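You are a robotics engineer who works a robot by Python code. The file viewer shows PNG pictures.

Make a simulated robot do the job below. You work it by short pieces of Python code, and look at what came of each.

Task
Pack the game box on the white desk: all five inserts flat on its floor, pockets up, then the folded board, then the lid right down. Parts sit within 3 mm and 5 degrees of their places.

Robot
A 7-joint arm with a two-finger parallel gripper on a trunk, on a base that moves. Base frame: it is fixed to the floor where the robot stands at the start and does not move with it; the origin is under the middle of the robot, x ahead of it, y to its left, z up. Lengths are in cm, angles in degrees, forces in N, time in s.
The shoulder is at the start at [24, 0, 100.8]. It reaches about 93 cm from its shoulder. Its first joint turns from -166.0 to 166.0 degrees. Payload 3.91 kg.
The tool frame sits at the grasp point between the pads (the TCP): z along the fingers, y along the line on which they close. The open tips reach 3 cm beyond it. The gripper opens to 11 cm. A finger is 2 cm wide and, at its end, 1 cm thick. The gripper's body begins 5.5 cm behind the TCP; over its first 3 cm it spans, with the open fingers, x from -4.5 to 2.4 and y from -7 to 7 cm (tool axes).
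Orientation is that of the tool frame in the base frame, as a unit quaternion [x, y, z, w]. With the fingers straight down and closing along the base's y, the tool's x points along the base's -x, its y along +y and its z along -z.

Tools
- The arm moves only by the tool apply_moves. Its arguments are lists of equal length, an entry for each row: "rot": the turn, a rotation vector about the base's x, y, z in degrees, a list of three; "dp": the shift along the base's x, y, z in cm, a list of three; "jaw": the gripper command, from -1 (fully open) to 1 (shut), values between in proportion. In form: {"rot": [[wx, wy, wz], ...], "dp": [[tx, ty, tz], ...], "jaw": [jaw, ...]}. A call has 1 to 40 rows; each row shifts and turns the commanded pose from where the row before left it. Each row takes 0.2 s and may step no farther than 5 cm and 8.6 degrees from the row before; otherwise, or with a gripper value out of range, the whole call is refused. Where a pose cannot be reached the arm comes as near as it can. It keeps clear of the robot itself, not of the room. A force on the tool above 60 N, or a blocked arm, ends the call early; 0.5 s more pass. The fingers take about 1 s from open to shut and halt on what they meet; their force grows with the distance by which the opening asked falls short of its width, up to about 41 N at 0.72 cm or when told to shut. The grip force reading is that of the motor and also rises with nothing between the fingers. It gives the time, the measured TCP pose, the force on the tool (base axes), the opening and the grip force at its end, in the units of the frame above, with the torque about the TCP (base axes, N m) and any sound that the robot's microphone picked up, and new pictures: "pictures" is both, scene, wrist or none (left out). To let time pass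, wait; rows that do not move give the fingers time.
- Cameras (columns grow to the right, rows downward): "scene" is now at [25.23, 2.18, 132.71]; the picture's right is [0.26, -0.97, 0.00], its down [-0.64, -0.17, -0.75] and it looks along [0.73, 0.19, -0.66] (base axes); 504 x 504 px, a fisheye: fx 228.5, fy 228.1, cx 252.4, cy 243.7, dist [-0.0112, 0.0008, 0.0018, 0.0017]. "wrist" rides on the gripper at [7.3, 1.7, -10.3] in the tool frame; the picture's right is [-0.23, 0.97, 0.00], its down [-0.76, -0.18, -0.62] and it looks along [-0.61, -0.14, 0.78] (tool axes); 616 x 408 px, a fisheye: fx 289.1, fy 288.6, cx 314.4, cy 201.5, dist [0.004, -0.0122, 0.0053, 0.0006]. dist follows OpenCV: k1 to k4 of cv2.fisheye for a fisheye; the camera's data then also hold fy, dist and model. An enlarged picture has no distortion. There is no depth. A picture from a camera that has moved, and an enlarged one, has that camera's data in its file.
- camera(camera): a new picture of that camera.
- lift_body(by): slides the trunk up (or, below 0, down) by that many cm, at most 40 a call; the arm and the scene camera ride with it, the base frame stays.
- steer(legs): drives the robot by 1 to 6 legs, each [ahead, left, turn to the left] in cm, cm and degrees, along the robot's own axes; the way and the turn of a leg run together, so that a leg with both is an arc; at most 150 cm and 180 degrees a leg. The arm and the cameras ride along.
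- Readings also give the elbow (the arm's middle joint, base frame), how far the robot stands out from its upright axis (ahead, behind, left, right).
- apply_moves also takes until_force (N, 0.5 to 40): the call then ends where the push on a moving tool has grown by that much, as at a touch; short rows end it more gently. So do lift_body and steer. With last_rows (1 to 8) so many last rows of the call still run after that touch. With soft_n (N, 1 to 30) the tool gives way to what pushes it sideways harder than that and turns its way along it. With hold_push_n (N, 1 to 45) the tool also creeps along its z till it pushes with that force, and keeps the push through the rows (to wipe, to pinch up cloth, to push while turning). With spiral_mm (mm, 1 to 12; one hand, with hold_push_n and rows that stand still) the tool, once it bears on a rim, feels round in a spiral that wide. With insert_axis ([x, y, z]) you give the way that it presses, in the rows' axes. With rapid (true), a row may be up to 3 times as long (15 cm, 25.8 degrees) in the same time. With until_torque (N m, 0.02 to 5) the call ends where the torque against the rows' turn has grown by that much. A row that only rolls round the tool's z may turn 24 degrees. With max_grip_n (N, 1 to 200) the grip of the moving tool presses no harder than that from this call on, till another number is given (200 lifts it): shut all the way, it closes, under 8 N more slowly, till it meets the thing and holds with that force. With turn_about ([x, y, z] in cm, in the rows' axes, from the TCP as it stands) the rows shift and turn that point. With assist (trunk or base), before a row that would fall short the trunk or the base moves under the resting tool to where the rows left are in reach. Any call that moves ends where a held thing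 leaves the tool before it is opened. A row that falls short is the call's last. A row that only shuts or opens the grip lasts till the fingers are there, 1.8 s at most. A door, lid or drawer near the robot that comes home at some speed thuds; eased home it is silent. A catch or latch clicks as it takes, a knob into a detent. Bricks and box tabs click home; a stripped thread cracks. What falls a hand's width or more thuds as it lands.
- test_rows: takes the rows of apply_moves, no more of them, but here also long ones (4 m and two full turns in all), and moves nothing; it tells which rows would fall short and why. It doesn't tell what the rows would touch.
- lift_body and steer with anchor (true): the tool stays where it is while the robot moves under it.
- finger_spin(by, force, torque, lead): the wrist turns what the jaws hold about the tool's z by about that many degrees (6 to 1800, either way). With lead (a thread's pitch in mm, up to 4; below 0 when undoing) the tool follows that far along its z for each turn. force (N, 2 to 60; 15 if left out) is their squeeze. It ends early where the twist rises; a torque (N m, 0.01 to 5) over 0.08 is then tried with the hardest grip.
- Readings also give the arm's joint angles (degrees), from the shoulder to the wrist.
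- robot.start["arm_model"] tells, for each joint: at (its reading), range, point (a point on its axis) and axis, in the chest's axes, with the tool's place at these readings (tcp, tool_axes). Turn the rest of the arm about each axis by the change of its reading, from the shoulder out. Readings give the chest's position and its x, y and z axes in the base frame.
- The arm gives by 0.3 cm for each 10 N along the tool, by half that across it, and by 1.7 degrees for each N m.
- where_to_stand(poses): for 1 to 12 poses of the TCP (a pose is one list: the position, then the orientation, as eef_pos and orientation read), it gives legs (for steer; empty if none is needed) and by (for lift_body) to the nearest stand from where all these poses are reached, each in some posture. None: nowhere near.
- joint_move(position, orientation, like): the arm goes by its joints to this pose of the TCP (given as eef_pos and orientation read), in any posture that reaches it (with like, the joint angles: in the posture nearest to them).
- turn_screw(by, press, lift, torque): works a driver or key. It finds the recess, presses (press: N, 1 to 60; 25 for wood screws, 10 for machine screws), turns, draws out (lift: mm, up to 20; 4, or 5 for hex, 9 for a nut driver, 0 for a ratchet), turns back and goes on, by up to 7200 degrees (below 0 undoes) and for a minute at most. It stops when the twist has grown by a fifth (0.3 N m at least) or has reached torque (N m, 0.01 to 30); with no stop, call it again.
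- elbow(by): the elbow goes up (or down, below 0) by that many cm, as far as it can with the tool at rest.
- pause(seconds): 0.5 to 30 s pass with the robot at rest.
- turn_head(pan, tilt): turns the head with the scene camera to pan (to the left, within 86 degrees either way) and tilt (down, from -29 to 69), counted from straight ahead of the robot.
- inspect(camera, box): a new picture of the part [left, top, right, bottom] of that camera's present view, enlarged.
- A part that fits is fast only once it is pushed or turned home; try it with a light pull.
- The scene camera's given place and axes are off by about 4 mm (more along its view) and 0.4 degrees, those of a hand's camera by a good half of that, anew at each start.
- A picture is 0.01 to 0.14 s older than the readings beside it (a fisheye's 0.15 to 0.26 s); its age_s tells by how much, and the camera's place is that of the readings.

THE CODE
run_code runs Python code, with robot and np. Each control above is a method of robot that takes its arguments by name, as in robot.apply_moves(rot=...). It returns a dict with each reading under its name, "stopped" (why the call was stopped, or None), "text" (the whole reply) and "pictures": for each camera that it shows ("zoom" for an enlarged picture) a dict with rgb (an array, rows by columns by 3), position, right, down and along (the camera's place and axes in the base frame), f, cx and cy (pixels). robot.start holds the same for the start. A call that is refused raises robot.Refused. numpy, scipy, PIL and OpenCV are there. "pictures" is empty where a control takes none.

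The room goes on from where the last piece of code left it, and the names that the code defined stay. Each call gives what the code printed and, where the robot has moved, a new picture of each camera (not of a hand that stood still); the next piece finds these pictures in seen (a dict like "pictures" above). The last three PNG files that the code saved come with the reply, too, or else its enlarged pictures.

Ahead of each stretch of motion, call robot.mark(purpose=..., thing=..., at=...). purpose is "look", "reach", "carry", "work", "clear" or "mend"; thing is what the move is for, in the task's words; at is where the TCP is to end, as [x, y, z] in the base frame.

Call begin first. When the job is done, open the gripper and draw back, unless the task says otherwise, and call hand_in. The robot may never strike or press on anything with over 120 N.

Request:
begin()

```text
The code runs in /workdir/runs/start0.
t: 0.0
eef_pos: [56.8, -25.76, 95.84]
orientation: [0.0, 1.0, 0.0, -0.001]
ft_force: [-0.6, -0.7, 0.4]
torque: [0.01, 0.01, -0.03]
width: 11.0
grasp_force: 0.2
joint angles: [94.5, 92.5, -67.3, 115.3, 102.5, -109.2, 23.5]
elbow: [24.09, -35.96, 103.84]
trunk travel left (down, up): [-52.3, 15.9]
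robot x, y, heading: [0.08, -0.05, -0.0]
stands out: [61.5, 34.0, 34.0, 42.5]
chest position: [14.07, -0.08, 100.74]
chest axes: [[1.0, 0.0, 0.0], [0.0, 1.0, 0.0], [0.0, 0.0, 1.0]]
head pan, tilt: [14.8, 41.2]
at 0 s; pictures: scene, wrist
```

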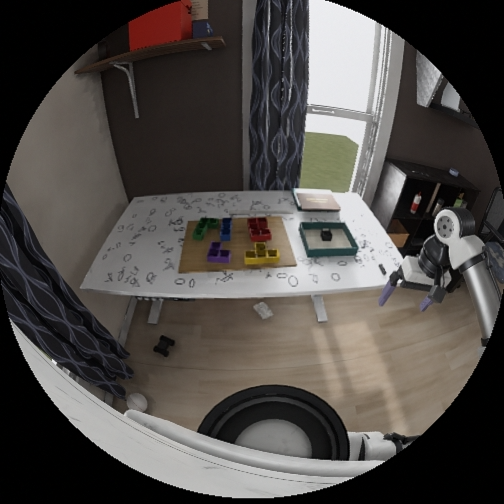

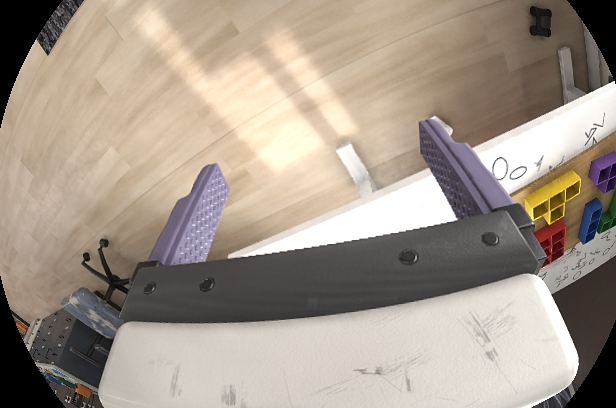

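```python
print(robot.start.keys())
for k,v in robot.start.items():
    if k not in('pictures',): print(k,v)
for k,v in robot.start['pictures'].items():
    print(k,{a:b for a,b in v.items() if a!='rgb'})
r=robot.inspect(camera='scene',box=[170,175,370,290])
print(r['text']); print({a:b for a,b in r['pictures']['zoom'].items() if a!='rgb'}, r['pictures']['zoom']['rgb'].shape)
r=robot.inspect(camera='scene',box=[185,195,285,280])
r=robot.inspect(camera='scene',box=[280,180,365,265])
```

```text
dict_keys(['stopped', 'text', 't', 'eef_pos', 'orientation', 'ft_force', 'torque', 'width', 'grasp_force', 'joint angles', 'elbow', 'trunk travel left (down, up)', 'robot x, y, heading', 'stands out', 'chest position', 'chest axes', 'head pan, tilt', 'pictures', 'arm_model'])
stopped None
text t: 0.0
eef_pos: [56.8, -25.76, 95.84]
orientation: [0.0, 1.0, 0.0, -0.001]
ft_force: [-0.6, -0.7, 0.4]
torque: [0.01, 0.01, -0.03]
width: 11.0
grasp_force: 0.2
joint angles: [94.5, 92.5, -67.3, 115.3, 102.5, -109.2, 23.5]
elbow: [24.09, -35.96, 103.84]
trunk travel left (down, up): [-52.3, 15.9]
robot x, y, heading: [0.08, -0.05, -0.0]
stands out: [61.5, 34.0, 34.0, 42.5]
chest position: [14.07, -0.08, 100.74]
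chest axes: [[1.0, 0.0, 0.0], [0.0, 1.0, 0.0], [0.0, 0.0, 1.0]]
head pan, tilt: [14.8, 41.2]
t 0.0
eef_pos [56.8, -25.76, 95.84]
orientation [0.0, 1.0, 0.0, -0.001]
ft_force [-0.6, -0.7, 0.4]
torque [0.01, 0.01, -0.03]
width 11.0
grasp_force 0.2
joint angles [94.5, 92.5, -67.3, 115.3, 102.5, -109.2, 23.5]
elbow [24.09, -35.96, 103.84]
trunk travel left (down, up) [-52.3, 15.9]
robot x, y, heading [0.08, -0.05, -0.0]
stands out [61.5, 34.0, 34.0, 42.5]
chest position [14.07, -0.08, 100.74]
chest axes [[1.0, 0.0, 0.0], [0.0, 1.0, 0.0], [0.0, 0.0, 1.0]]
head pan, tilt [14.8, 41.2]
arm_model {'at': [94.47, 92.49, -67.32, 115.34, 102.51, -109.24, 23.52], 'range': [[-164.0, 164.0], [-66.0, 124.0], [-147.0, 147.0], [2.0, 147.0], [-164.0, 164.0], [-115.0, 115.0], [-172.0, 172.0]], 'point': [[10.0, 0.0, 10.0], [10.0, 0.0, 0.0], [9.16, -10.76, 0.47], [10.44, -36.05, 2.92], [21.56, -34.97, 7.44], [42.76, -25.76, 15.51], [42.76, -25.76, 8.51]], 'axis': [[0.0, 0.0, -1.0], [-0.997, 0.078, 0.0], [-0.0779, -0.996, 0.0434], [-0.3813, 0.07, 0.9218], [0.8658, 0.3764, 0.3296], [0.3988, -0.917, -0.0004], [-0.0001, 0.0004, -1.0]], 'slides': [False, False, False, False, False, False, False], 'tcp': [42.75, -25.75, -4.99], 'tool_axes': [[-1.0, 0.0003, 0.0001], [0.0003, 1.0, 0.0004], [-0.0001, 0.0004, -1.0]]}
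scene {'position': array([ 25.23,   2.18, 132.71]), 'right': array([ 0.2554, -0.9668,  0.    ]), 'down': array([-0.6367, -0.1682, -0.7525]), 'along': array([ 0.7276,  0.1922, -0.6585]), 'f': 228.5, 'cx': 252.4, 'cy': 243.7, 'fy': 228.1, 'dist': array([-0.0112,  0.0008,  0.0018,  0.0017]), 'model': 'fisheye', 'age_s': 0.191}
wrist {'position': array([ 49.46, -23.97, 106.13]), 'right': array([2.261e-01, 9.741e-01, 4.000e-04]), 'down': array([ 0.762 , -0.1772,  0.6228]), 'along': array([ 0.6068, -0.1405, -0.7824]), 'f': 289.1, 'cx': 314.4, 'cy': 201.5, 'fy': 288.6, 'dist': array([ 0.004 , -0.0122,  0.0053,  0.0006]), 'model': 'fisheye', 'age_s': 0.17}
2.25 times; it has an f, cx and cy of its own
{'position': array([ 25.23,   2.18, 132.71]), 'right': array([ 0.2554, -0.9668,  0.    ]), 'down': array([-0.6367, -0.1682, -0.7525]), 'along': array([ 0.7276,  0.1922, -0.6585]), 'f': 514.7, 'cx': 200.9, 'cy': 281.9, 'age_s': 0.191} (504, 504, 3)
at 0 s; pictures: 002_zoom.png, 003_zoom.png, 004_zoom.png
```

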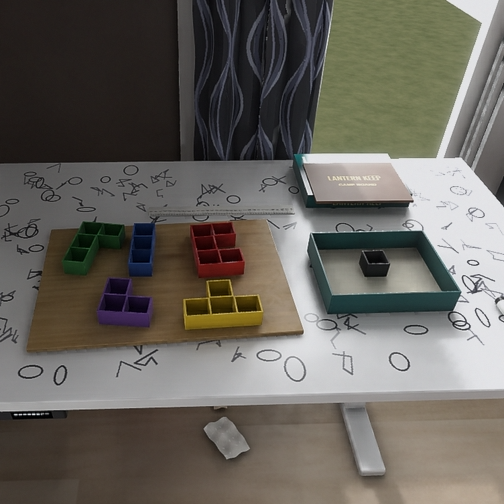

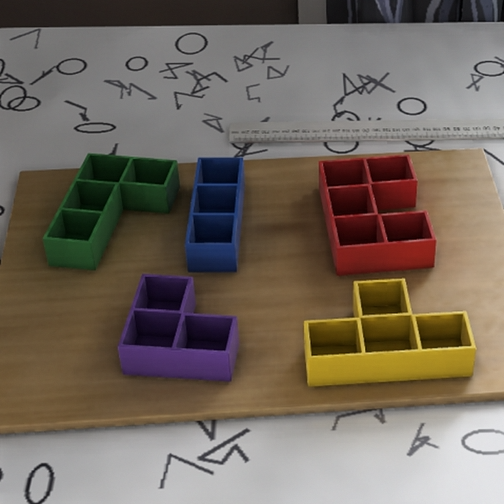

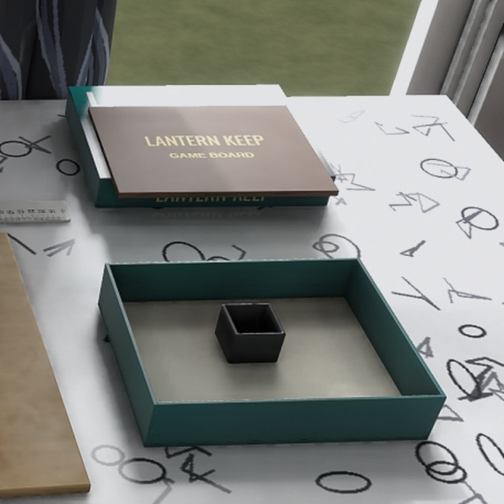

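```python
import cv2, os, json
from PIL import Image, ImageDraw
from scipy.spatial.transform import Rotation as Rot
from scipy.optimize import least_squares
def meta(p): return {a:(np.round(b,4).tolist() if isinstance(b,np.ndarray) else b) for a,b in p.items() if a!='rgb'}
def ray(p,u,v):
    x=(u-p['cx'])/p['f']; y=(v-p['cy'])/p.get('fy',p['f'])
    if p.get('model')=='fisheye':
        td=np.hypot(x,y); th=td; k=p['dist']
        for i in range(20):
            th=td/(1+k[0]*th**2+k[1]*th**4+k[2]*th**6+k[3]*th**8)
        s=np.sin(th)/max(td,1e-9); d=np.array([x*s,y*s,np.cos(th)])
    else: d=np.array([x,y,1.])
    d=d[0]*np.array(p['right'])+d[1]*np.array(p['down'])+d[2]*np.array(p['along'])
    return np.array(p['position'],float), d/np.linalg.norm(d)
def proj(p,X):
    X=np.atleast_2d(np.array(X,float))-np.array(p['position'])
    x=X@np.array(p['right']);y=X@np.array(p['down']);z=X@np.array(p['along'])
    if p.get('model')=='fisheye':
        r=np.hypot(x,y); th=np.arctan2(r,z);k=p['dist']
        td=th*(1+k[0]*th**2+k[1]*th**4+k[2]*th**6+k[3]*th**8)
        x=x/np.maximum(r,1e-9)*td;y=y/np.maximum(r,1e-9)*td
    else: x=x/z;y=y/z
    return np.c_[x*p['f']+p['cx'],y*p.get('fy',p['f'])+p['cy']]
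def atz(p,u,v,z):
    o,d=ray(p,u,v); return o+d*(z-o[2])/d[2]
def tri(obs):
    A=np.zeros((3,3));b=np.zeros(3);rs=[]
    for p,u,v in obs:
        o,d=ray(p,u,v);M=np.eye(3)-np.outer(d,d);A+=M;b+=M@o;rs.append((o,M))
    X=np.linalg.solve(A,b)
    return X,[round(float(np.linalg.norm(M@(X-o))),2) for o,M in rs]
P={}
def zoom(name,cam,box,scale=2):
    r=robot.inspect(camera=cam,box=[int(b) for b in box]); p=r['pictures']['zoom'];P[name]=p
    im=Image.fromarray(p['rgb']); 
    if scale: im.resize((im.width*scale,im.height*scale),Image.BICUBIC).save(name+'.png')
    return p
np.set_printoptions(precision=2,suppress=True)
P['s0']=robot.start['pictures']['scene'];P['w0']=robot.start['pictures']['wrist']
print(meta(zoom('a_lid','scene',[287,170,347,230])))
print(meta(zoom('a_ins','scene',[190,195,285,280])))
print(meta(zoom('a_w','wrist',[496,140,616,280])))
```

```text
{'position': [25.23, 2.18, 132.71], 'right': [0.2554, -0.9668, 0.0], 'down': [-0.6367, -0.1682, -0.7525], 'along': [0.7276, 0.1922, -0.6585], 'f': 1648.7, 'cx': -252.2, 'cy': 596.5, 'age_s': 0.191}
{'position': [25.23, 2.18, 132.71], 'right': [0.2554, -0.9668, 0.0], 'down': [-0.6367, -0.1682, -0.7525], 'along': [0.7276, 0.1922, -0.6585], 'f': 1168.9, 'cx': 333.2, 'cy': 285.8, 'age_s': 0.191}
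{'position': [49.46, -23.97, 106.13], 'right': [0.2261, 0.9741, 0.0004], 'down': [0.762, -0.1772, 0.6228], 'along': [0.6068, -0.1405, -0.7824], 'f': 566.4, 'cx': -411.8, 'cy': 276.8, 'age_s': 0.17}
at 0 s; pictures: a_lid.png, a_ins.png, a_w.png
```

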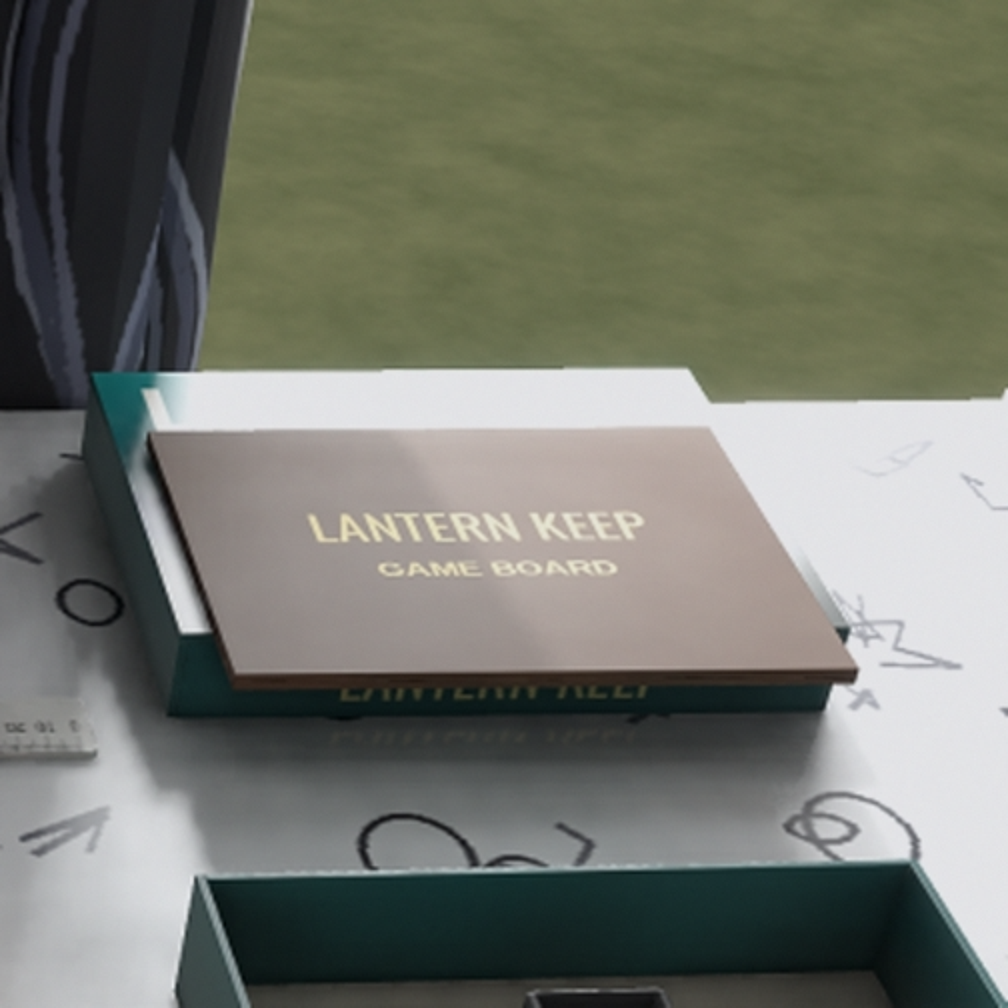

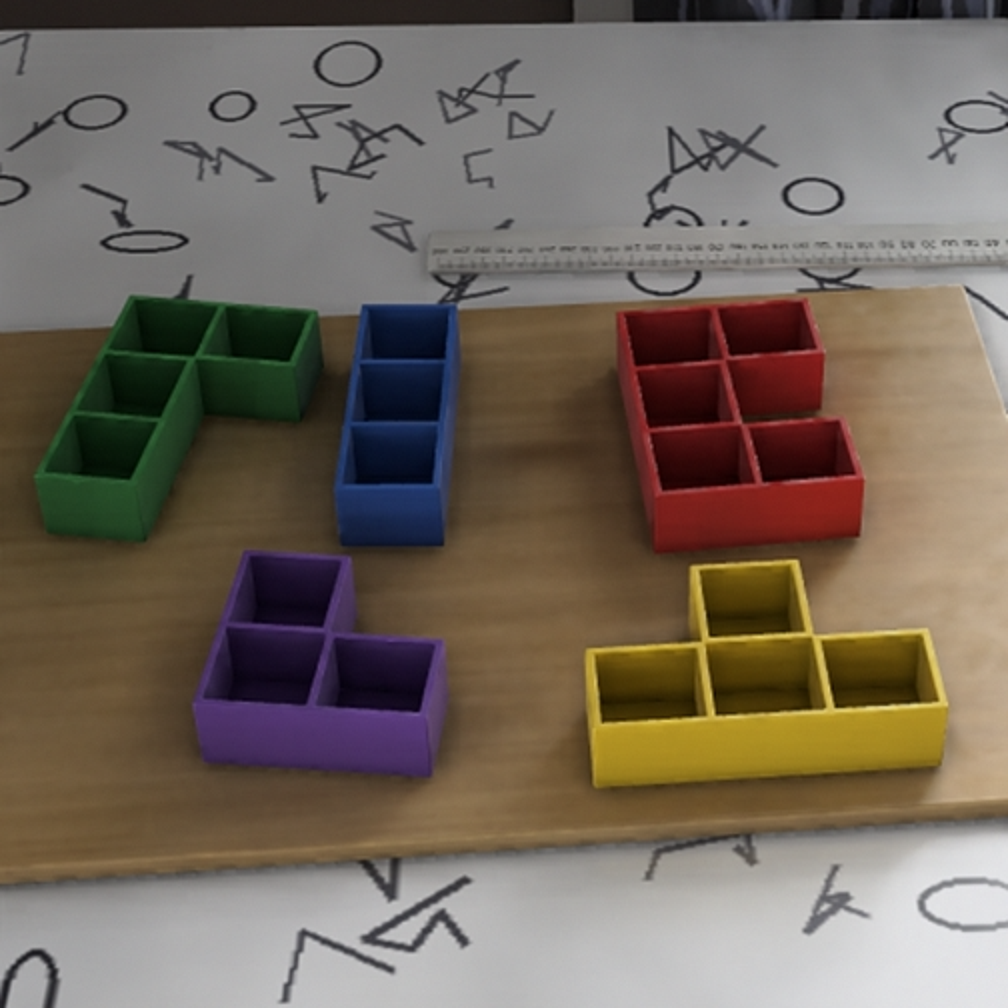

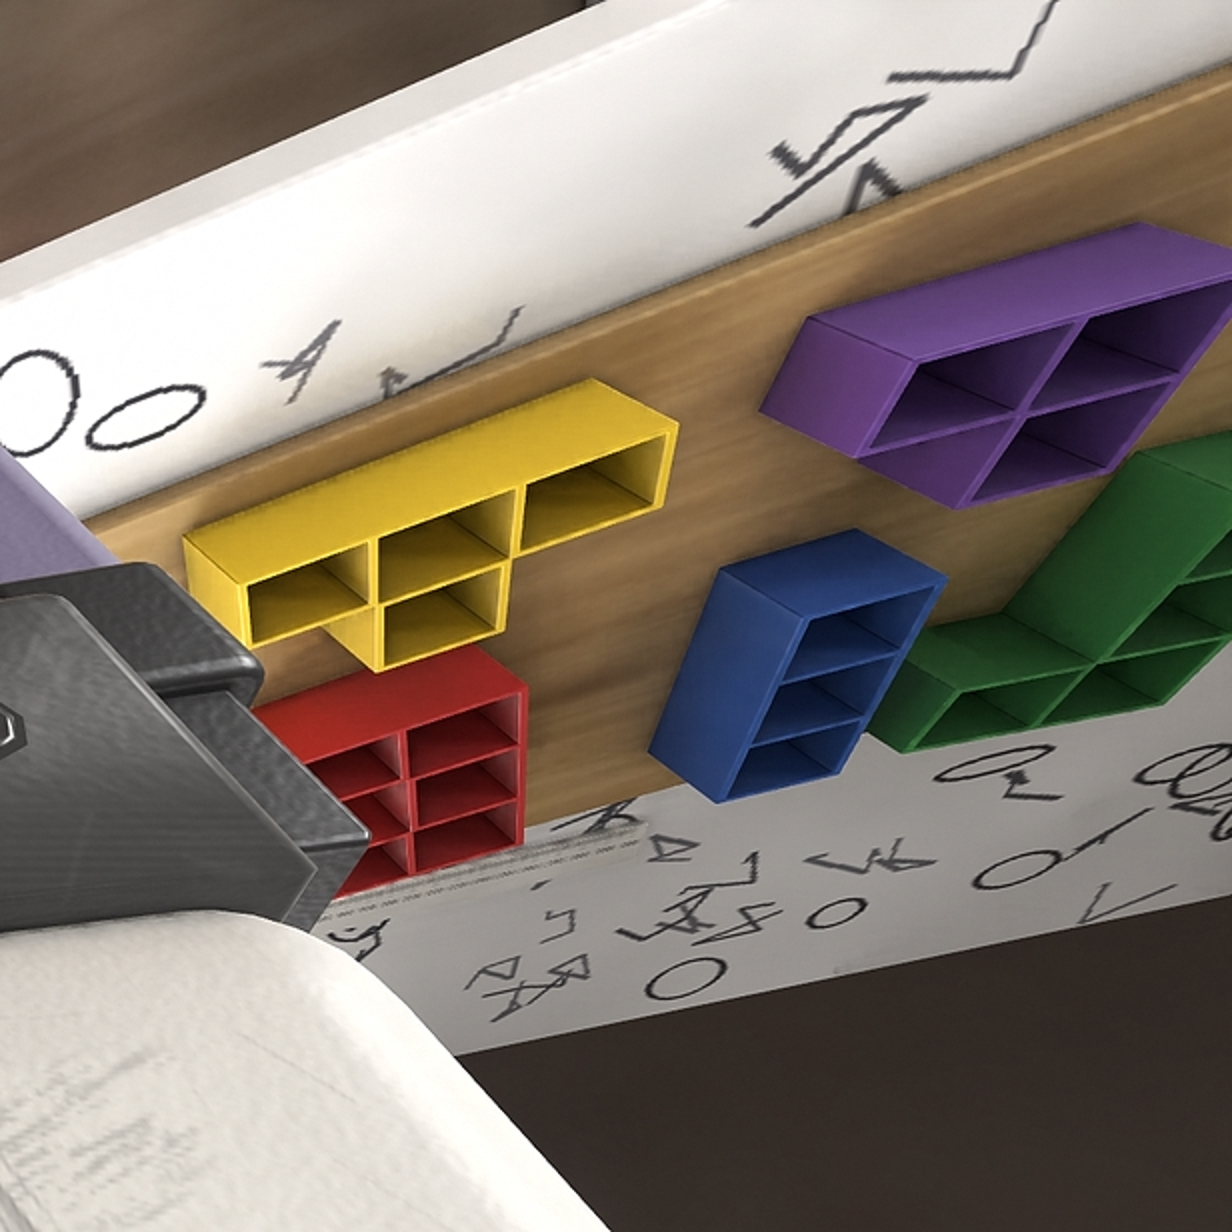

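```python
def o(n,U,V,s=2): return (P[n],(U+.5)/s-.5,(V+.5)/s-.5)
pts={'y_fl_top':((586,649+0),(665,507)),'y_nl_top':((591,726),(679,424)),'y_nr_top':((947,705),(240,585)),'y_fr_top':((930,630),(250,648)),
'y_nl_bot':((594,786),(596,379)),'y_nr_bot':((941,765),(184,537)),'y_stem_l':((690,563),(504,630)),'y_stem_r':((799,560),(378,671)),
'b_nl':((336,487),(948,577)),'b_nr':((442,487),(805,618)),'b_fr':((458,305),(722,803)),'b_fl':((362,305),(839,774)),'b_nl_bot':((341,545),(856,530)),'b_nr_bot':((444,545),(722,568)),
'p_nr':((427,714),(914,361)),'p_nr_bot':((431,776),(808,317)),'p_r':((445,639),(862,457)),'circ1':((348,64),(686,978)),'circ2':((233,106),(836,913)),'scr':((282,1000),(1052,2)),'scr2':((469,879),(752,224)),'scr3':((649,878),(521,307))}
for k,(a,b) in pts.items():
    print(k,*tri([o('a_ins',*a),o('a_w',*b)]))
zoom('a_box','scene',[295,205,362,272]);
```

```text
y_fl_top [83.74 20.74 74.89] [0.38, 0.38]
y_nl_top [80.14 19.5  74.74] [0.4, 0.4]
y_nr_top [84.3   7.69 74.86] [0.34, 0.34]
y_fr_top [87.66  8.92 75.09] [0.4, 0.4]
y_nl_bot [79.95 19.38 72.  ] [0.36, 0.36]
y_nr_bot [84.25  7.65 71.97] [0.29, 0.29]
y_stem_l [89.27 18.32 74.78] [0.46, 0.46]
y_stem_r [90.38 14.38 74.92] [0.43, 0.43]
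b_nl [89.97 32.75 74.85] [0.52, 0.52]
b_nr [90.91 28.7  74.99] [0.49, 0.49]
b_fr [102.64  32.04  75.05] [0.53, 0.53]
b_fl [101.94  36.16  74.81] [0.52, 0.52]
b_nl_bot [90.01 32.82 71.9 ] [0.46, 0.46]
b_nr_bot [90.96 28.82 71.98] [0.46, 0.46]
p_nr [79.01 25.13 74.92] [0.44, 0.44]
p_nr_bot [78.97 25.17 71.9 ] [0.39, 0.39]
p_r [82.73 25.74 75.05] [0.42, 0.42]
circ1 [127.59  46.93  70.95] [0.72, 0.72]
circ2 [121.98  51.09  70.95] [0.7, 0.7]
scr [69.53 27.17 70.57] [0.09, 0.09]
scr2 [75.48 22.61 70.95] [0.4, 0.4]
scr3 [76.98 16.55 71.12] [0.39, 0.39]
at 0 s; pictures: a_box.png
```

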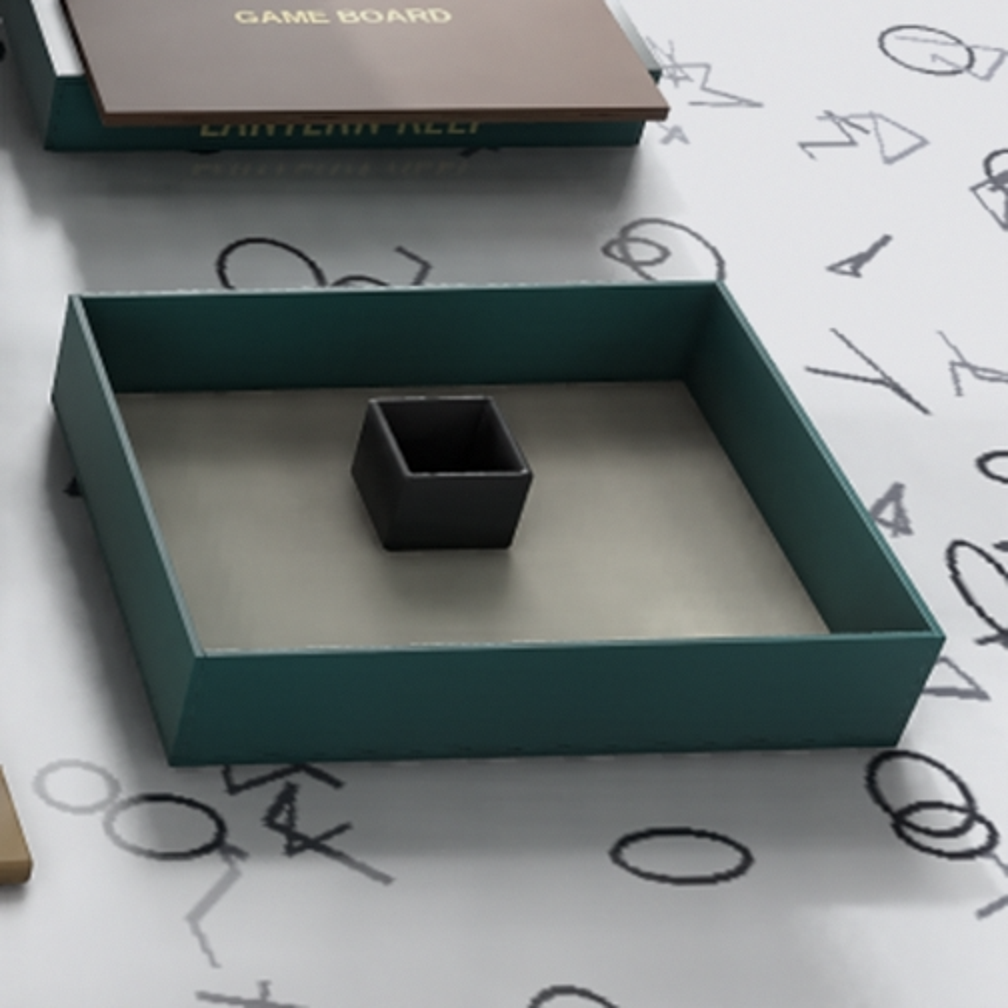

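```python
def A(n,U,V,z,s=2): return atz(*o(n,U,V,s),z)
def hgt(n,bot,top,z,s=2):
    B=A(n,*bot,z,s); o_,d=ray(*o(n,*top,s))
    t=(B[:2]-o_[:2])@d[:2]/(d[:2]@d[:2]); T=o_+t*d
    return B,T
zd=71.0
print('box',hgt('a_box',(169,765),(196,657),zd),hgt('a_box',(896,746),(945,637),zd),hgt('a_box',(52,400),(70,294),zd))
zt=75.4
bc=[A('a_box',*q,zt) for q in [(196,657),(945,637),(722,281),(70,294)]];print(bc,[np.linalg.norm(bc[i]-bc[i-1]) for i in range(4)])
print('well',hgt('a_box',(385,549),(406,476),zd+.2),hgt('a_box',(512,548),(533,474),zd+.2))
wc=[A('a_box',*q,74.2) for q in [(405,476),(534,474),(492,396),(368,398)]];print(wc)
print('lid',hgt('a_lid',(165,716),(181,633),zd),hgt('a_lid',(825,710),(850,628),zd),hgt('a_lid',(80,450),(91,373),zd))
lc=[A('a_lid',*q,74.5) for q in [(181,633),(850,628),(688,367),(91,373)]];print(lc,[np.linalg.norm(lc[i]-lc[i-1]) for i in range(4)])
gc=[A('a_lid',*q,75.1) for q in [(235,674),(859,668),(709,427),(149,433)]];print(gc,[np.linalg.norm(gc[i]-gc[i-1]) for i in range(4)])
print(hgt('a_lid',(233,689),(235,674),74.5))
for q in [(82,287),(250,291),(385,282),(405,268),(356,192),(134,198)]: print('desk',atz(P['s0'],*q,zd))
for q in [(153,323),(322,321),(262,310),(164,346),(136,402)]: print('floor',atz(P['s0'],*q,2))
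```

```text
box (array([90.9 , -2.69, 71.  ]), array([90.9 , -2.75, 75.34])) (array([ 97.21, -23.43,  71.  ]), array([ 97.21, -23.43,  75.36])) (array([107.64,   2.48,  71.  ]), array([107.64,   2.49,  75.39]))
[array([90.83, -2.75, 75.4 ]), array([ 97.16, -23.41,  75.4 ]), array([113.87, -18.26,  75.4 ]), array([107.63,   2.49,  75.4 ])] [np.float64(17.6053722029203), np.float64(21.614149577033896), np.float64(17.491382628173543), np.float64(21.67118078266851)]
well (array([102.31,  -8.56,  71.2 ]), array([102.3 ,  -8.58,  74.2 ])) (array([103.39, -12.46,  71.2 ]), array([103.4 , -12.4 ,  74.21]))
[array([102.29,  -8.55,  74.2 ]), array([103.42, -12.43,  74.2 ]), array([107.19, -11.18,  74.2 ]), array([106.06,  -7.33,  74.2 ])]
lid (array([123.11,   4.47,  71.  ]), array([123.11,   4.38,  74.28])) (array([129.24, -17.27,  71.  ]), array([129.24, -17.25,  74.23])) (array([140.92,   9.62,  71.  ]), array([140.92,   9.58,  74.22]))
[array([122.75,   4.37,  74.5 ]), array([128.76, -17.16,  74.5 ]), array([146.57, -12.08,  74.5 ]), array([140.37,   9.55,  74.5 ])] [np.float64(18.362321903255758), np.float64(22.35695137773899), np.float64(18.523145459478258), np.float64(22.49822533522748)]
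[array([119.67,   2.4 ,  75.1 ]), array([125.21, -17.14,  75.1 ]), array([140.74, -12.63,  75.1 ]), array([135.12,   6.88,  75.1 ])] [np.float64(16.084366431059454), np.float64(20.305791959032543), np.float64(16.170969633248156), np.float64(20.303290419671633)]
(array([119.73,   2.38,  74.5 ]), array([119.73,   2.4 ,  75.07]))
desk [49.63 80.61 71.  ]
desk [69.86 14.8  71.  ]
desk [ 84.75 -35.02  71.  ]
desk [ 94.8  -46.95  71.  ]
desk [158.01 -30.27  71.  ]
desk [116.31 102.07  71.  ]
floor [73.87 84.37  2.  ]
floor [106.28 -23.98   2.  ]
floor [106.25  16.96   2.  ]
floor [61.4  68.93  2.  ]
floor [20.03 69.42  2.  ]
at 0 s; pictures: none, as the robot has not moved
```

```python
shapes={'green':[(0,0),(0,1),(0,2),(1,2)],'blue':[(0,0),(0,1),(0,2)],'red':[(0,0),(1,0),(0,1),(0,2),(1,2)],'purple':[(0,0),(1,0),(0,1)],'yellow':[(0,0),(1,0),(2,0),(1,1)]}
def rotc(c,k):
    x,y=c
    for i in range(k%4): x,y=-y,x
    return x,y
free={(c,r) for c in range(5) for r in range(4)}-{(2,2)}
sols=[]
def solve(free,names,cur):
    if not names: sols.append(dict(cur));return
    n=names[0];seen_=set()
    for k in range(4):
        for ox in range(-3,8):
            for oy in range(-3,8):
                cs=[(rotc(c,k)[0]+ox,rotc(c,k)[1]+oy) for c in shapes[n]]
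                f=frozenset(cs)
                if f<=free and f not in seen_:
                    seen_.add(f);cur[n]=(k,cs);solve(free-f,names[1:],cur)
solve(free,['red','green','yellow','purple','blue'],{})
for s in sols:
    g=[['#']*5 for _ in range(4)]
    for n,(k,cs) in s.items():
        for c,r in cs:g[r][c]=n[0]
    print('\n'.join(''.join(x) for x in g[::-1]),{n:v[0]*90 for n,v in s.items()},'\n')
zoom('a_r','scene',[340,150,504,320]);zoom('a_g','scene',[370,205,480,315]);zoom('a_f','scene',[110,270,370,504]);
```

```text
bbbpp
rr#pg
ryyyg
rrygg {'red': 0, 'green': 180, 'yellow': 180, 'purple': 270, 'blue': 90}
at 0 s; pictures: a_r.png, a_g.png, a_f.png
```

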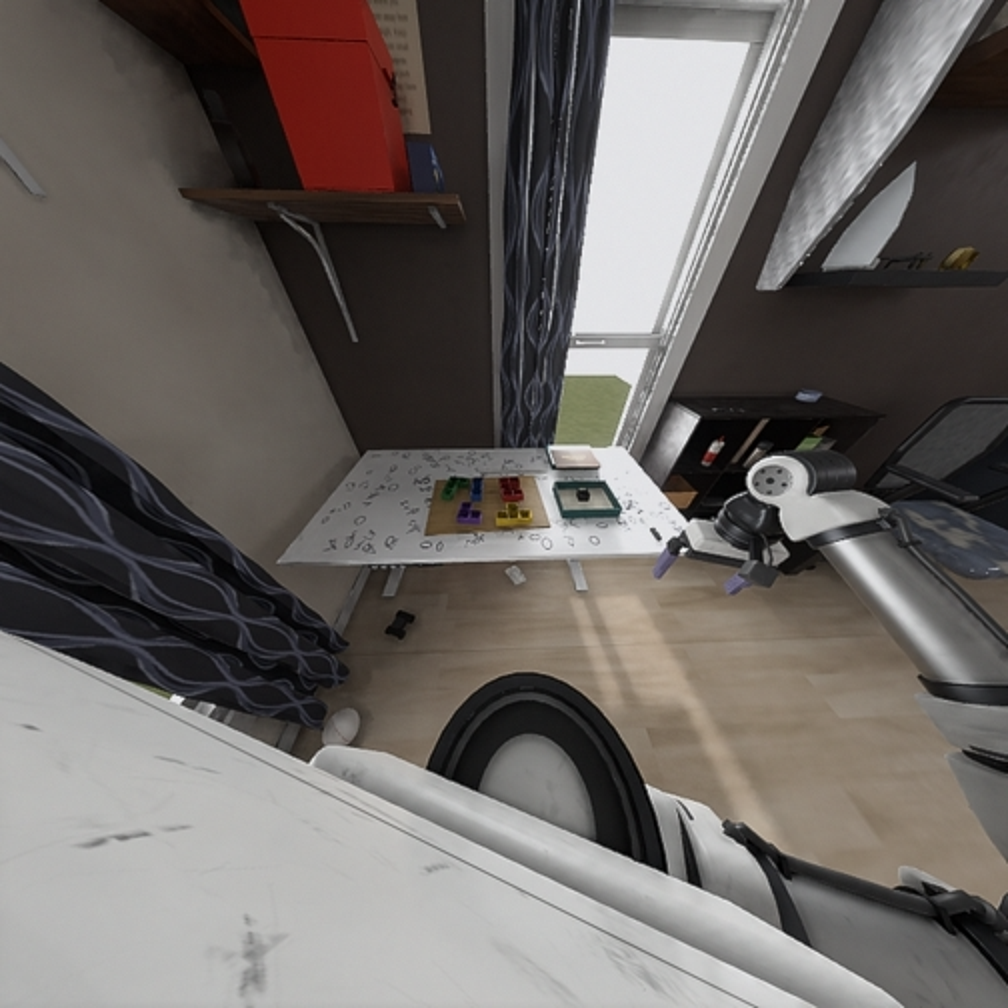

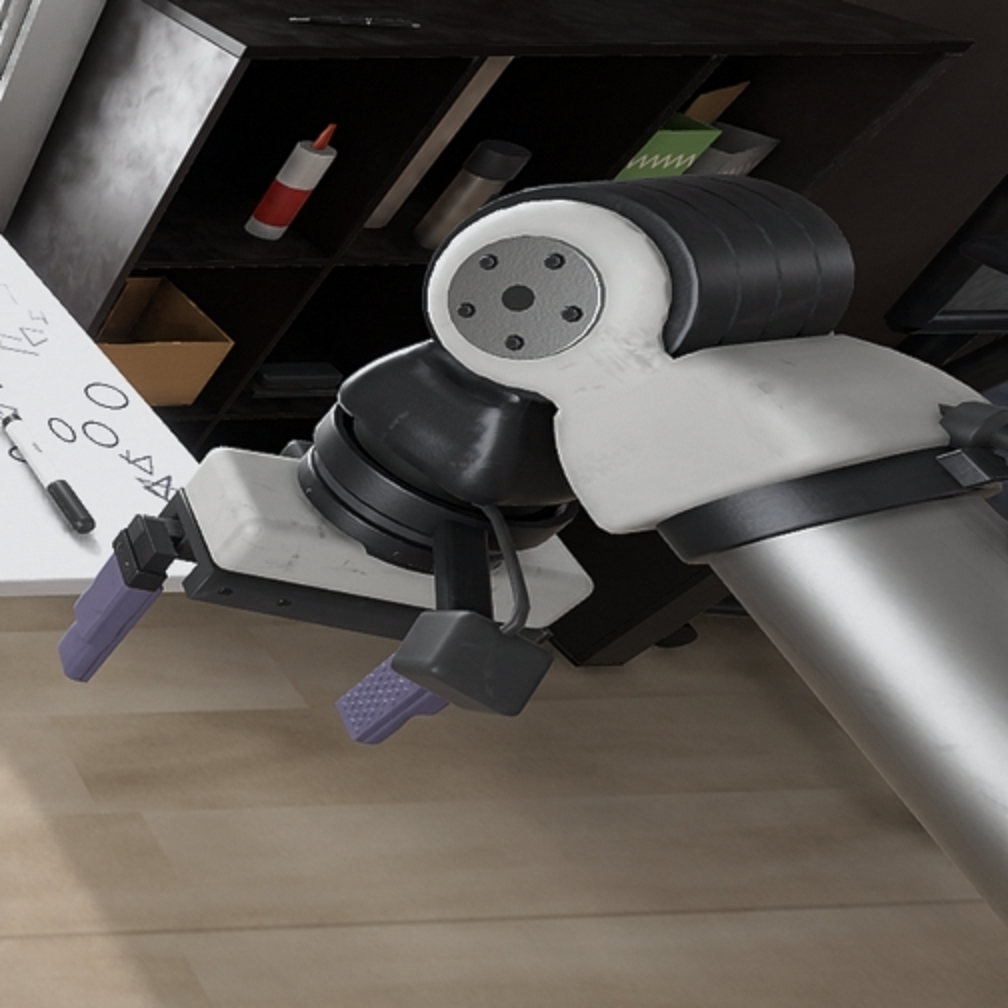

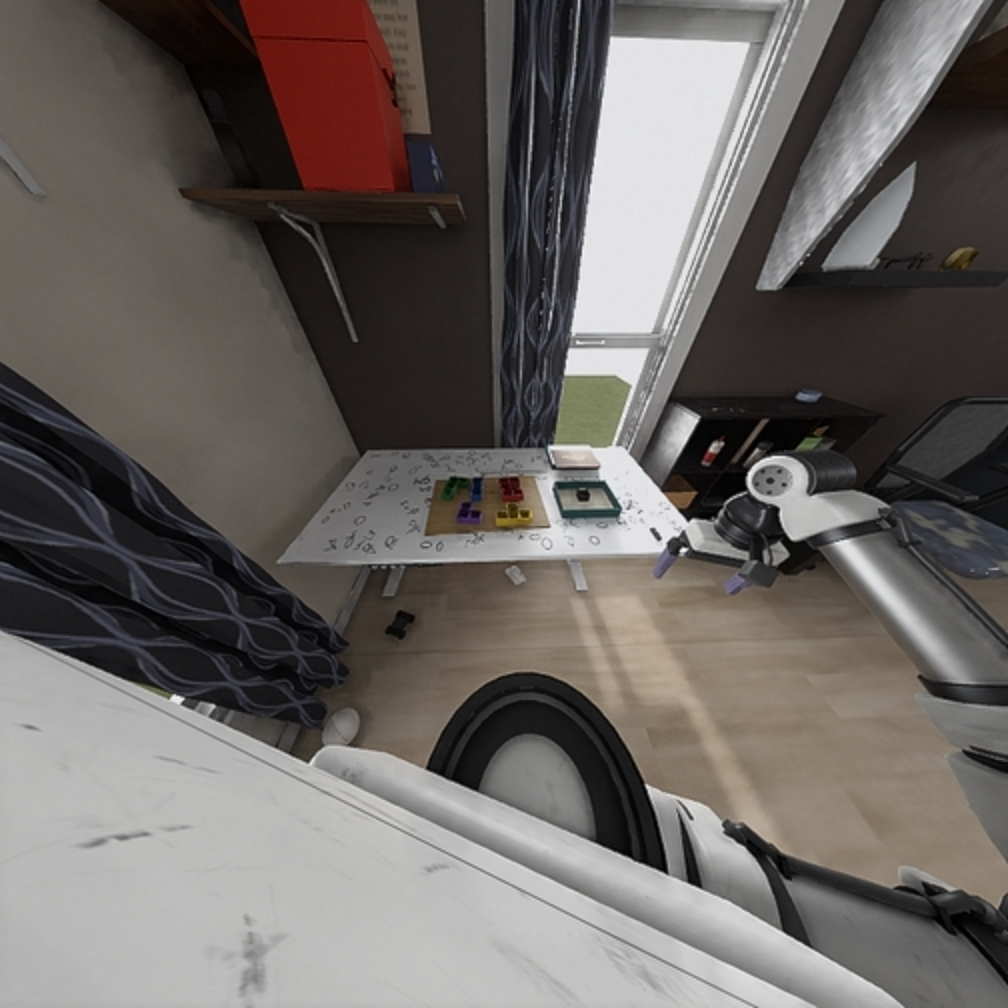

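```python
zoom('a_fr','wrist',[400,105,550,255],2);zoom('a_fl','wrist',[115,150,255,290],2);zoom('a_fs','scene',[372,260,422,310],2)
AM=robot.start['arm_model']
q0=np.array(AM['at']);AX=np.array(AM['axis']);PT=np.array(AM['point']);RNG=np.array(AM['range'])
AX/=np.linalg.norm(AX,axis=1)[:,None]
def fk(q,full=False):
    R=np.eye(3);t=np.zeros(3);pts=[]
    for i in range(7):
        pts.append(R@PT[i]+t)
        Ri=Rot.from_rotvec(AX[i]*np.radians(q[i]-q0[i])).as_matrix()
        t=R@(PT[i]-Ri@PT[i])+t;R=R@Ri
    p=R@np.array(AM['tcp'])+t;Rt=R@np.array(AM['tool_axes']).T
    return (p,Rt,np.array(pts)) if full else (p,Rt)
print(fk(np.zeros(7),True))
TH=np.radians(16.7);U=np.array([np.cos(TH),np.sin(TH),0]);V=np.array([-np.sin(TH),np.cos(TH),0]);Z=np.array([0,0,1.])
def D(u,v,z): return u*U+v*V+z*Z
def toD(X): X=np.array(X);return np.stack([X@U,X@V,X@Z],-1)
print(toD(bc),toD(lc),toD(gc),sep='\n')
for q in [(279,561),(660,553),(688,523),(623,447),(368,451)]: print('desk',toD(A('a_r',*q,71)))
for q in [(0,237),(195,460),(0,582),(110,578),(85,530),(8,420)]: print('desk r',toD(A('a_g',*q,71)))
print('shelf',[toD(x) for x in hgt('a_g',(583,666),(972,44),0)])
print('foot',toD(A('a_r',581,591,0)),toD(A('a_r',387,597,0)),toD(A('a_r',517,585,0)))
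```

```text
(array([  9.99,  -0.01, -92.51]), array([[-1.,  0.,  0.],
       [ 0.,  1., -0.],
       [-0., -0., -1.]]), array([[ 10.  ,   0.  ,  10.  ],
       [ 10.  ,   0.  ,   0.  ],
       [ 10.  ,   0.  , -10.8 ],
       [ 13.52,   0.  , -36.  ],
       [  9.99,   0.  , -47.52],
       [  9.99,  -0.01, -72.01],
       [  9.99,  -0.01, -79.01]]))
[[ 86.21 -28.73  75.4 ]
 [ 86.33 -50.35  75.4 ]
 [103.82 -50.22  75.4 ]
 [103.81 -28.55  75.4 ]]
[[118.83 -31.09  74.5 ]
 [118.4  -53.44  74.5 ]
 [136.92 -53.69  74.5 ]
 [137.19 -31.19  74.5 ]]
[[115.31 -32.09  75.1 ]
 [115.   -52.39  75.1 ]
 [131.17 -52.54  75.1 ]
 [131.4  -32.24  75.1 ]]
desk [70.64 63.66 71.  ]
desk [ 69.7  -56.91  71.  ]
desk [ 82.57 -74.28  71.  ]
desk [140.94 -74.7   71.  ]
desk [141.03  64.18  71.  ]
desk r [122.05 -74.08  71.  ]
desk r [ 82.91 -74.32  71.  ]
desk r [ 69.73 -49.62  71.  ]
desk r [ 69.82 -58.88  71.  ]
desk r [ 74.92 -59.53  71.  ]
desk r [ 88.89 -59.37  71.  ]
shelf [array([ 101.74, -188.08,    0.  ]), array([ 122.33, -176.35,   93.89])]
foot [ 95.33 -53.89   0.  ] [95.38 61.7   0.  ] [100.54 -15.62   0.  ]
at 0 s; pictures: a_fr.png, a_fl.png, a_fs.png
```

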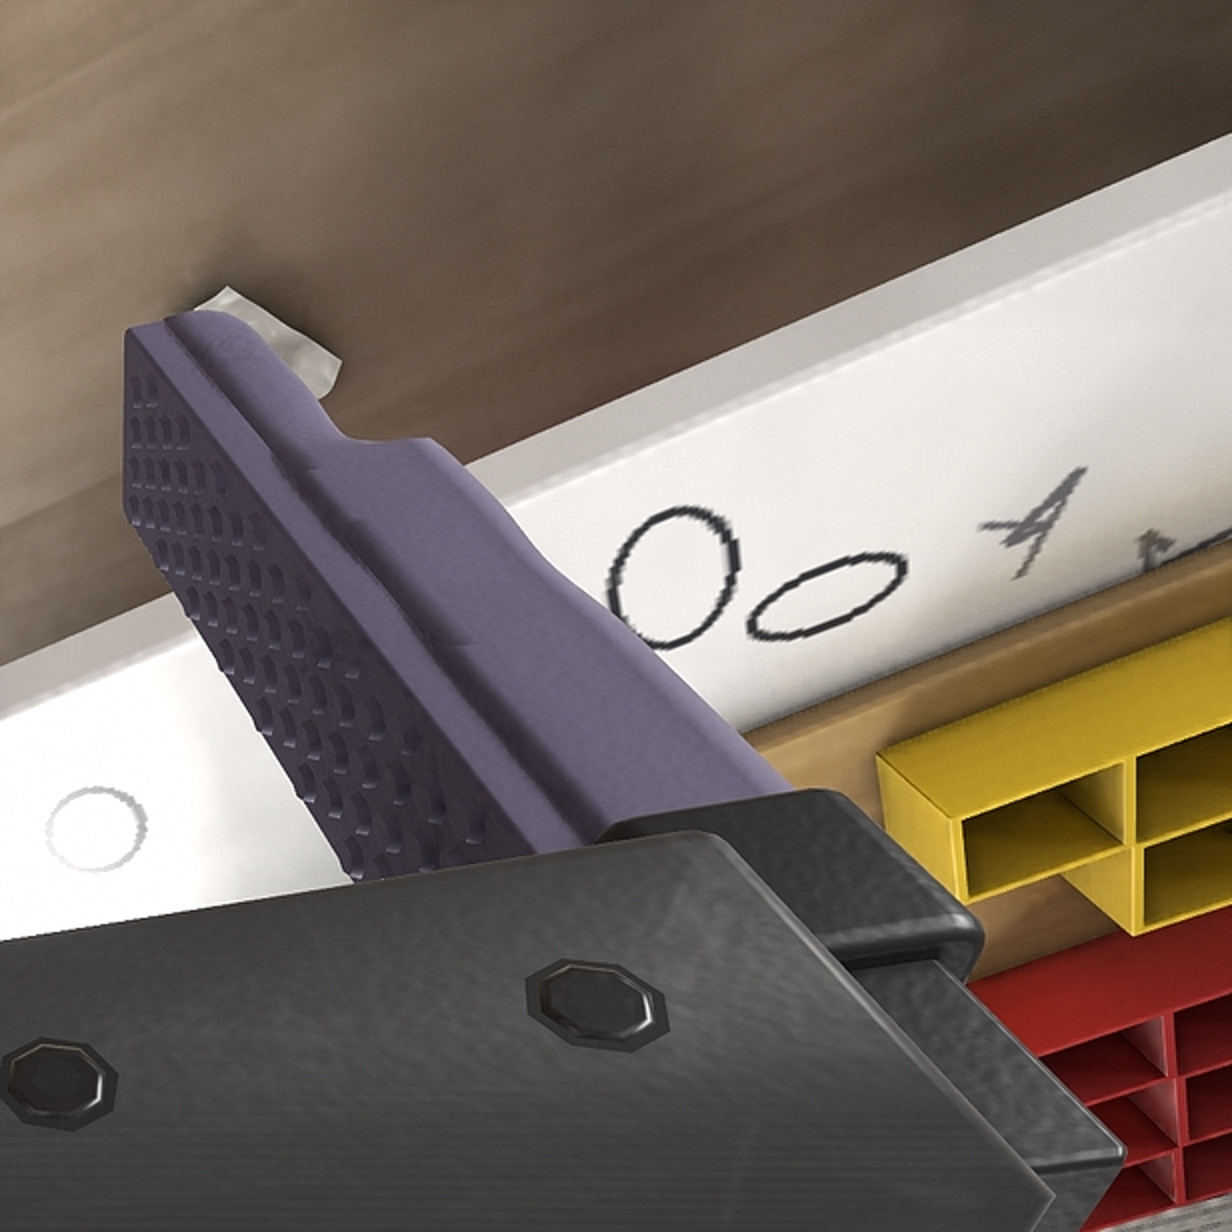

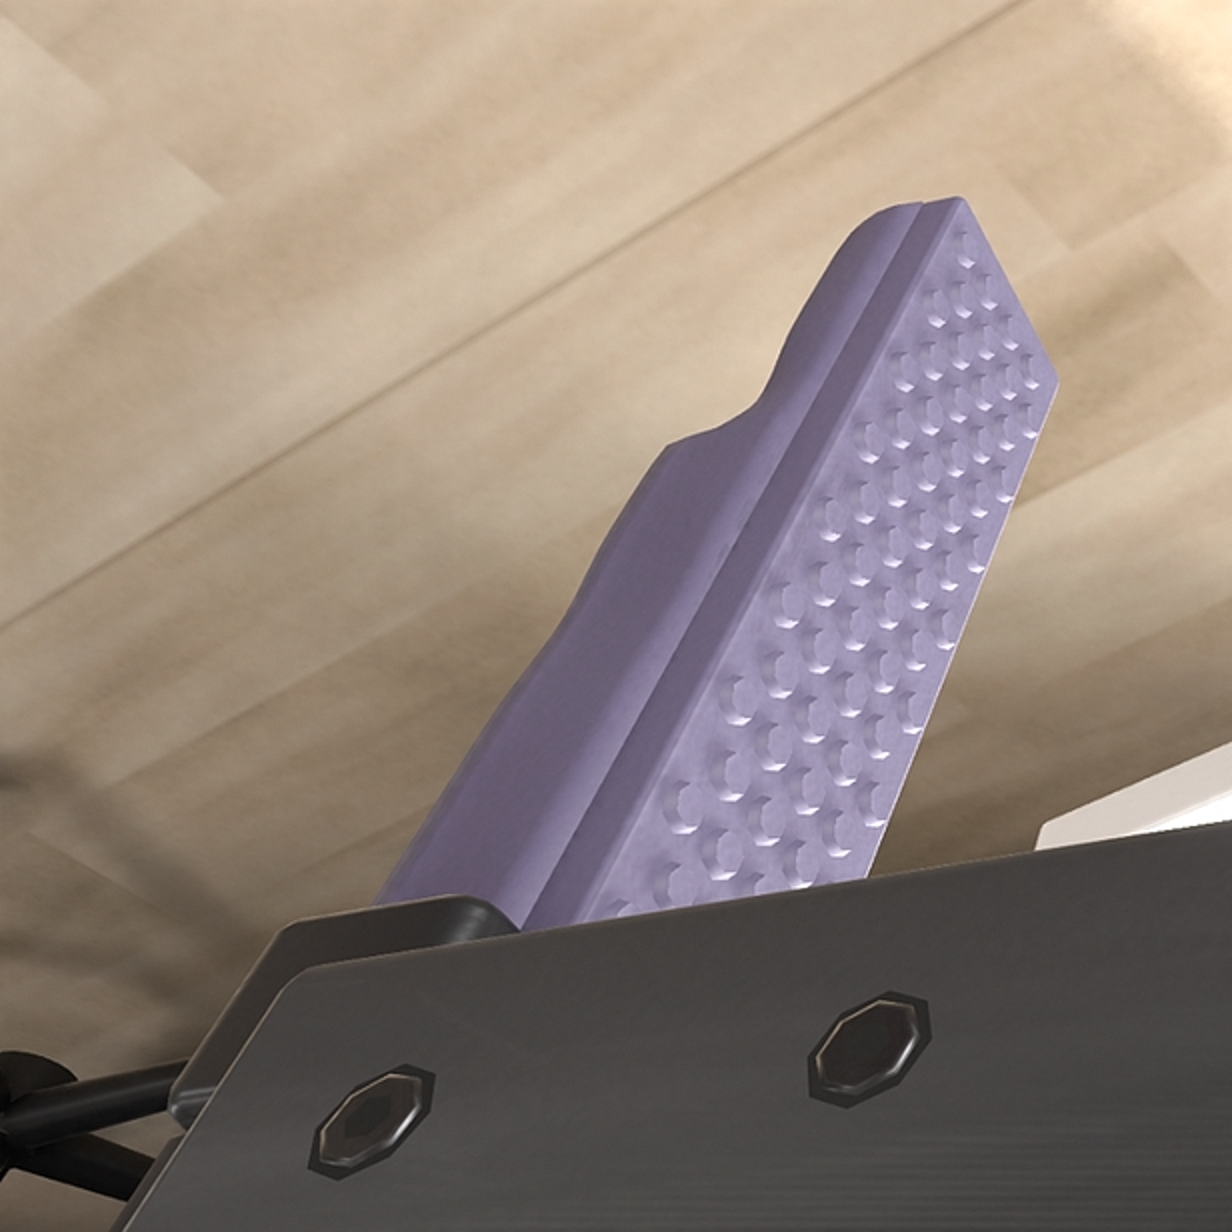

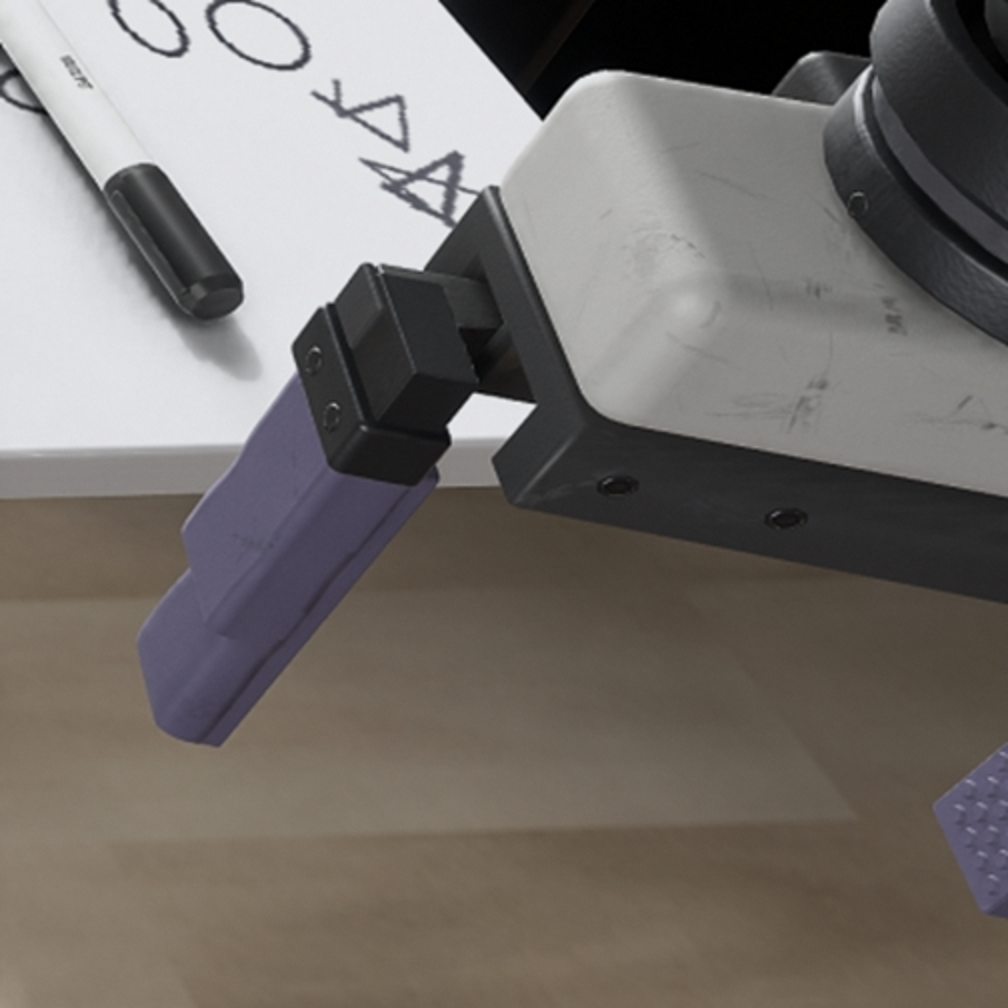

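```python
S=robot.start
def pose(r): return np.array(r['eef_pos'],float),Rot.from_quat(r['orientation']).as_matrix()
p0,R0=pose(S)
def tool_at(n,Uu,Vv,axis,val,pr=None,s=2):
    p_,R_=pr or (p0,R0)
    o_,d=ray(*o(n,Uu,Vv,s));o_=R_.T@(o_-p_);d=R_.T@d
    return o_+d*(val-o_[axis])/d[axis]
print('tips',tool_at('a_fr',127,328,1,5.5),tool_at('a_fr',123,510,1,5.5),tool_at('a_fl',960,196,1,-5.5),tool_at('a_fl',1059,382,1,-5.5))
print('tips z3',tool_at('a_fr',127,328,2,3),tool_at('a_fr',123,510,2,3),tool_at('a_fl',960,196,2,3),tool_at('a_fl',1059,382,2,3))
for q in [(127,328),(165,320),(235,318),(345,437),(430,438),(550,565),(790,790)]: print(tool_at('a_fr',*q,0,0.95))
print('body',[tool_at('a_fr',*q,0,2.3) for q in [(700,832),(1055,1195)]],[tool_at('a_fl',*q,0,2.3) for q in [(300,968)]])
print(tri([o('a_fr',597,1005),o('a_fs',618,485)]), R0.T@(tri([o('a_fr',597,1005),o('a_fs',618,485)])[0]-p0))
print('white',[tool_at('w0',*q,0,2.4,s=1) for q in [(540,277),(579,365),(120,325),(99,400)]])
print('cam',[tool_at('a_g',*q,2,-11) for q in [(392,660),(520,712),(552,655),(420,612)]])
def ik(p,R,qi,w=0.002):
    def f(q):
        a,b=fk(q);return np.r_[a-p,30*Rot.from_matrix(b@R.T).as_rotvec(),w*(q-qi)]
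    s=least_squares(f,np.clip(qi,RNG[:,0]+3.1,RNG[:,1]-3.1),bounds=(RNG[:,0]+3,RNG[:,1]-3));return s.x,np.linalg.norm(s.fun[:6])
Rdown=np.diag([-1.,1,-1])
def Rz(a): return Rot.from_euler('z',a,degrees=True).as_matrix()
def Ry(a): return Rot.from_euler('y',a,degrees=True).as_matrix()
def Rx(a): return Rot.from_euler('x',a,degrees=True).as_matrix()
cor={'green':[(37,476),(135,481),(130,296),(320,311)],'blue':[(336,487),(442,487),(458,305),(362,305)],'red':[(654,495),(864,477),(808,298),(616,312)],'purple':[(194,702),(427,714),(445,639),(243,551)],'yellow':[(591,726),(947,705),(799,560),(690,563)]}
for k,v in cor.items(): print(k,toD([A('a_ins',*q,74.9) for q in v])[:,:2].tolist())
```

```text
tips [1.41 5.5  2.01] [-0.39  5.5   2.07] [ 0.65 -5.5   3.51] [-1.36 -5.5   3.55]
tips z3 [0.93 5.8  3.  ] [-0.98  5.78  3.  ] [ 0.9  -5.23  3.  ] [-1.02 -5.21  3.  ]
[0.95 5.79 2.96]
[0.95 6.12 2.95]
[0.95 6.64 2.7 ]
[0.95 6.63 0.34]
[0.95 7.14 0.09]
[ 0.95  7.08 -1.73]
[ 0.95  7.12 -4.08]
body [array([ 2.3 ,  5.56, -5.54]), array([ 2.3 ,  5.61, -7.34])] [array([ 2.3 , -4.95, -5.53])]
(array([ 54.44, -21.08, 102.31]), [0.06, 0.06]) [ 2.37  4.68 -6.47]
white [array([ 2.4 ,  5.38, -7.73]), array([ 2.4 ,  5.35, -9.79]), array([ 2.4 , -4.66, -7.66]), array([ 2.4 , -4.51, -9.86])]
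cam [array([  8.29,   3.88, -11.  ]), array([  9.38,   0.96, -11.  ]), array([  6.77,  -1.17, -11.  ]), array([  5.94,   2.12, -11.  ])]
green [[97.39405959278696, 17.258938413345724], [96.95115872042412, 13.3564638483169], [109.78771956268119, 15.333773342908733], [108.37687939749279, 7.0015558838753735]]
blue [[96.3141930259125, 5.433859619592889], [96.17633401231897, 1.2829456898033453], [108.63156216075191, 1.0799439955291046], [108.76919107286923, 5.223929604869946]]
red [[95.4061814739814, -7.004513288803059], [96.24984514776713, -15.302675110475404], [108.65884481290969, -14.070002556704532], [107.87906203790158, -5.731516303587514]]
purple [[84.41607999205738, 9.563853472945889], [83.54008210852459, 1.3148651626746362], [87.39893484230143, 0.8310288352410911], [92.57217608117203, 8.678719467699649]]
yellow [[82.75363009606349, -4.435691328990016], [83.38302542570428, -16.990748036196713], [91.35129271873893, -12.36627307065837], [91.31524220495844, -8.244073960838243]]
at 0 s; pictures: none, as the robot has not moved
```

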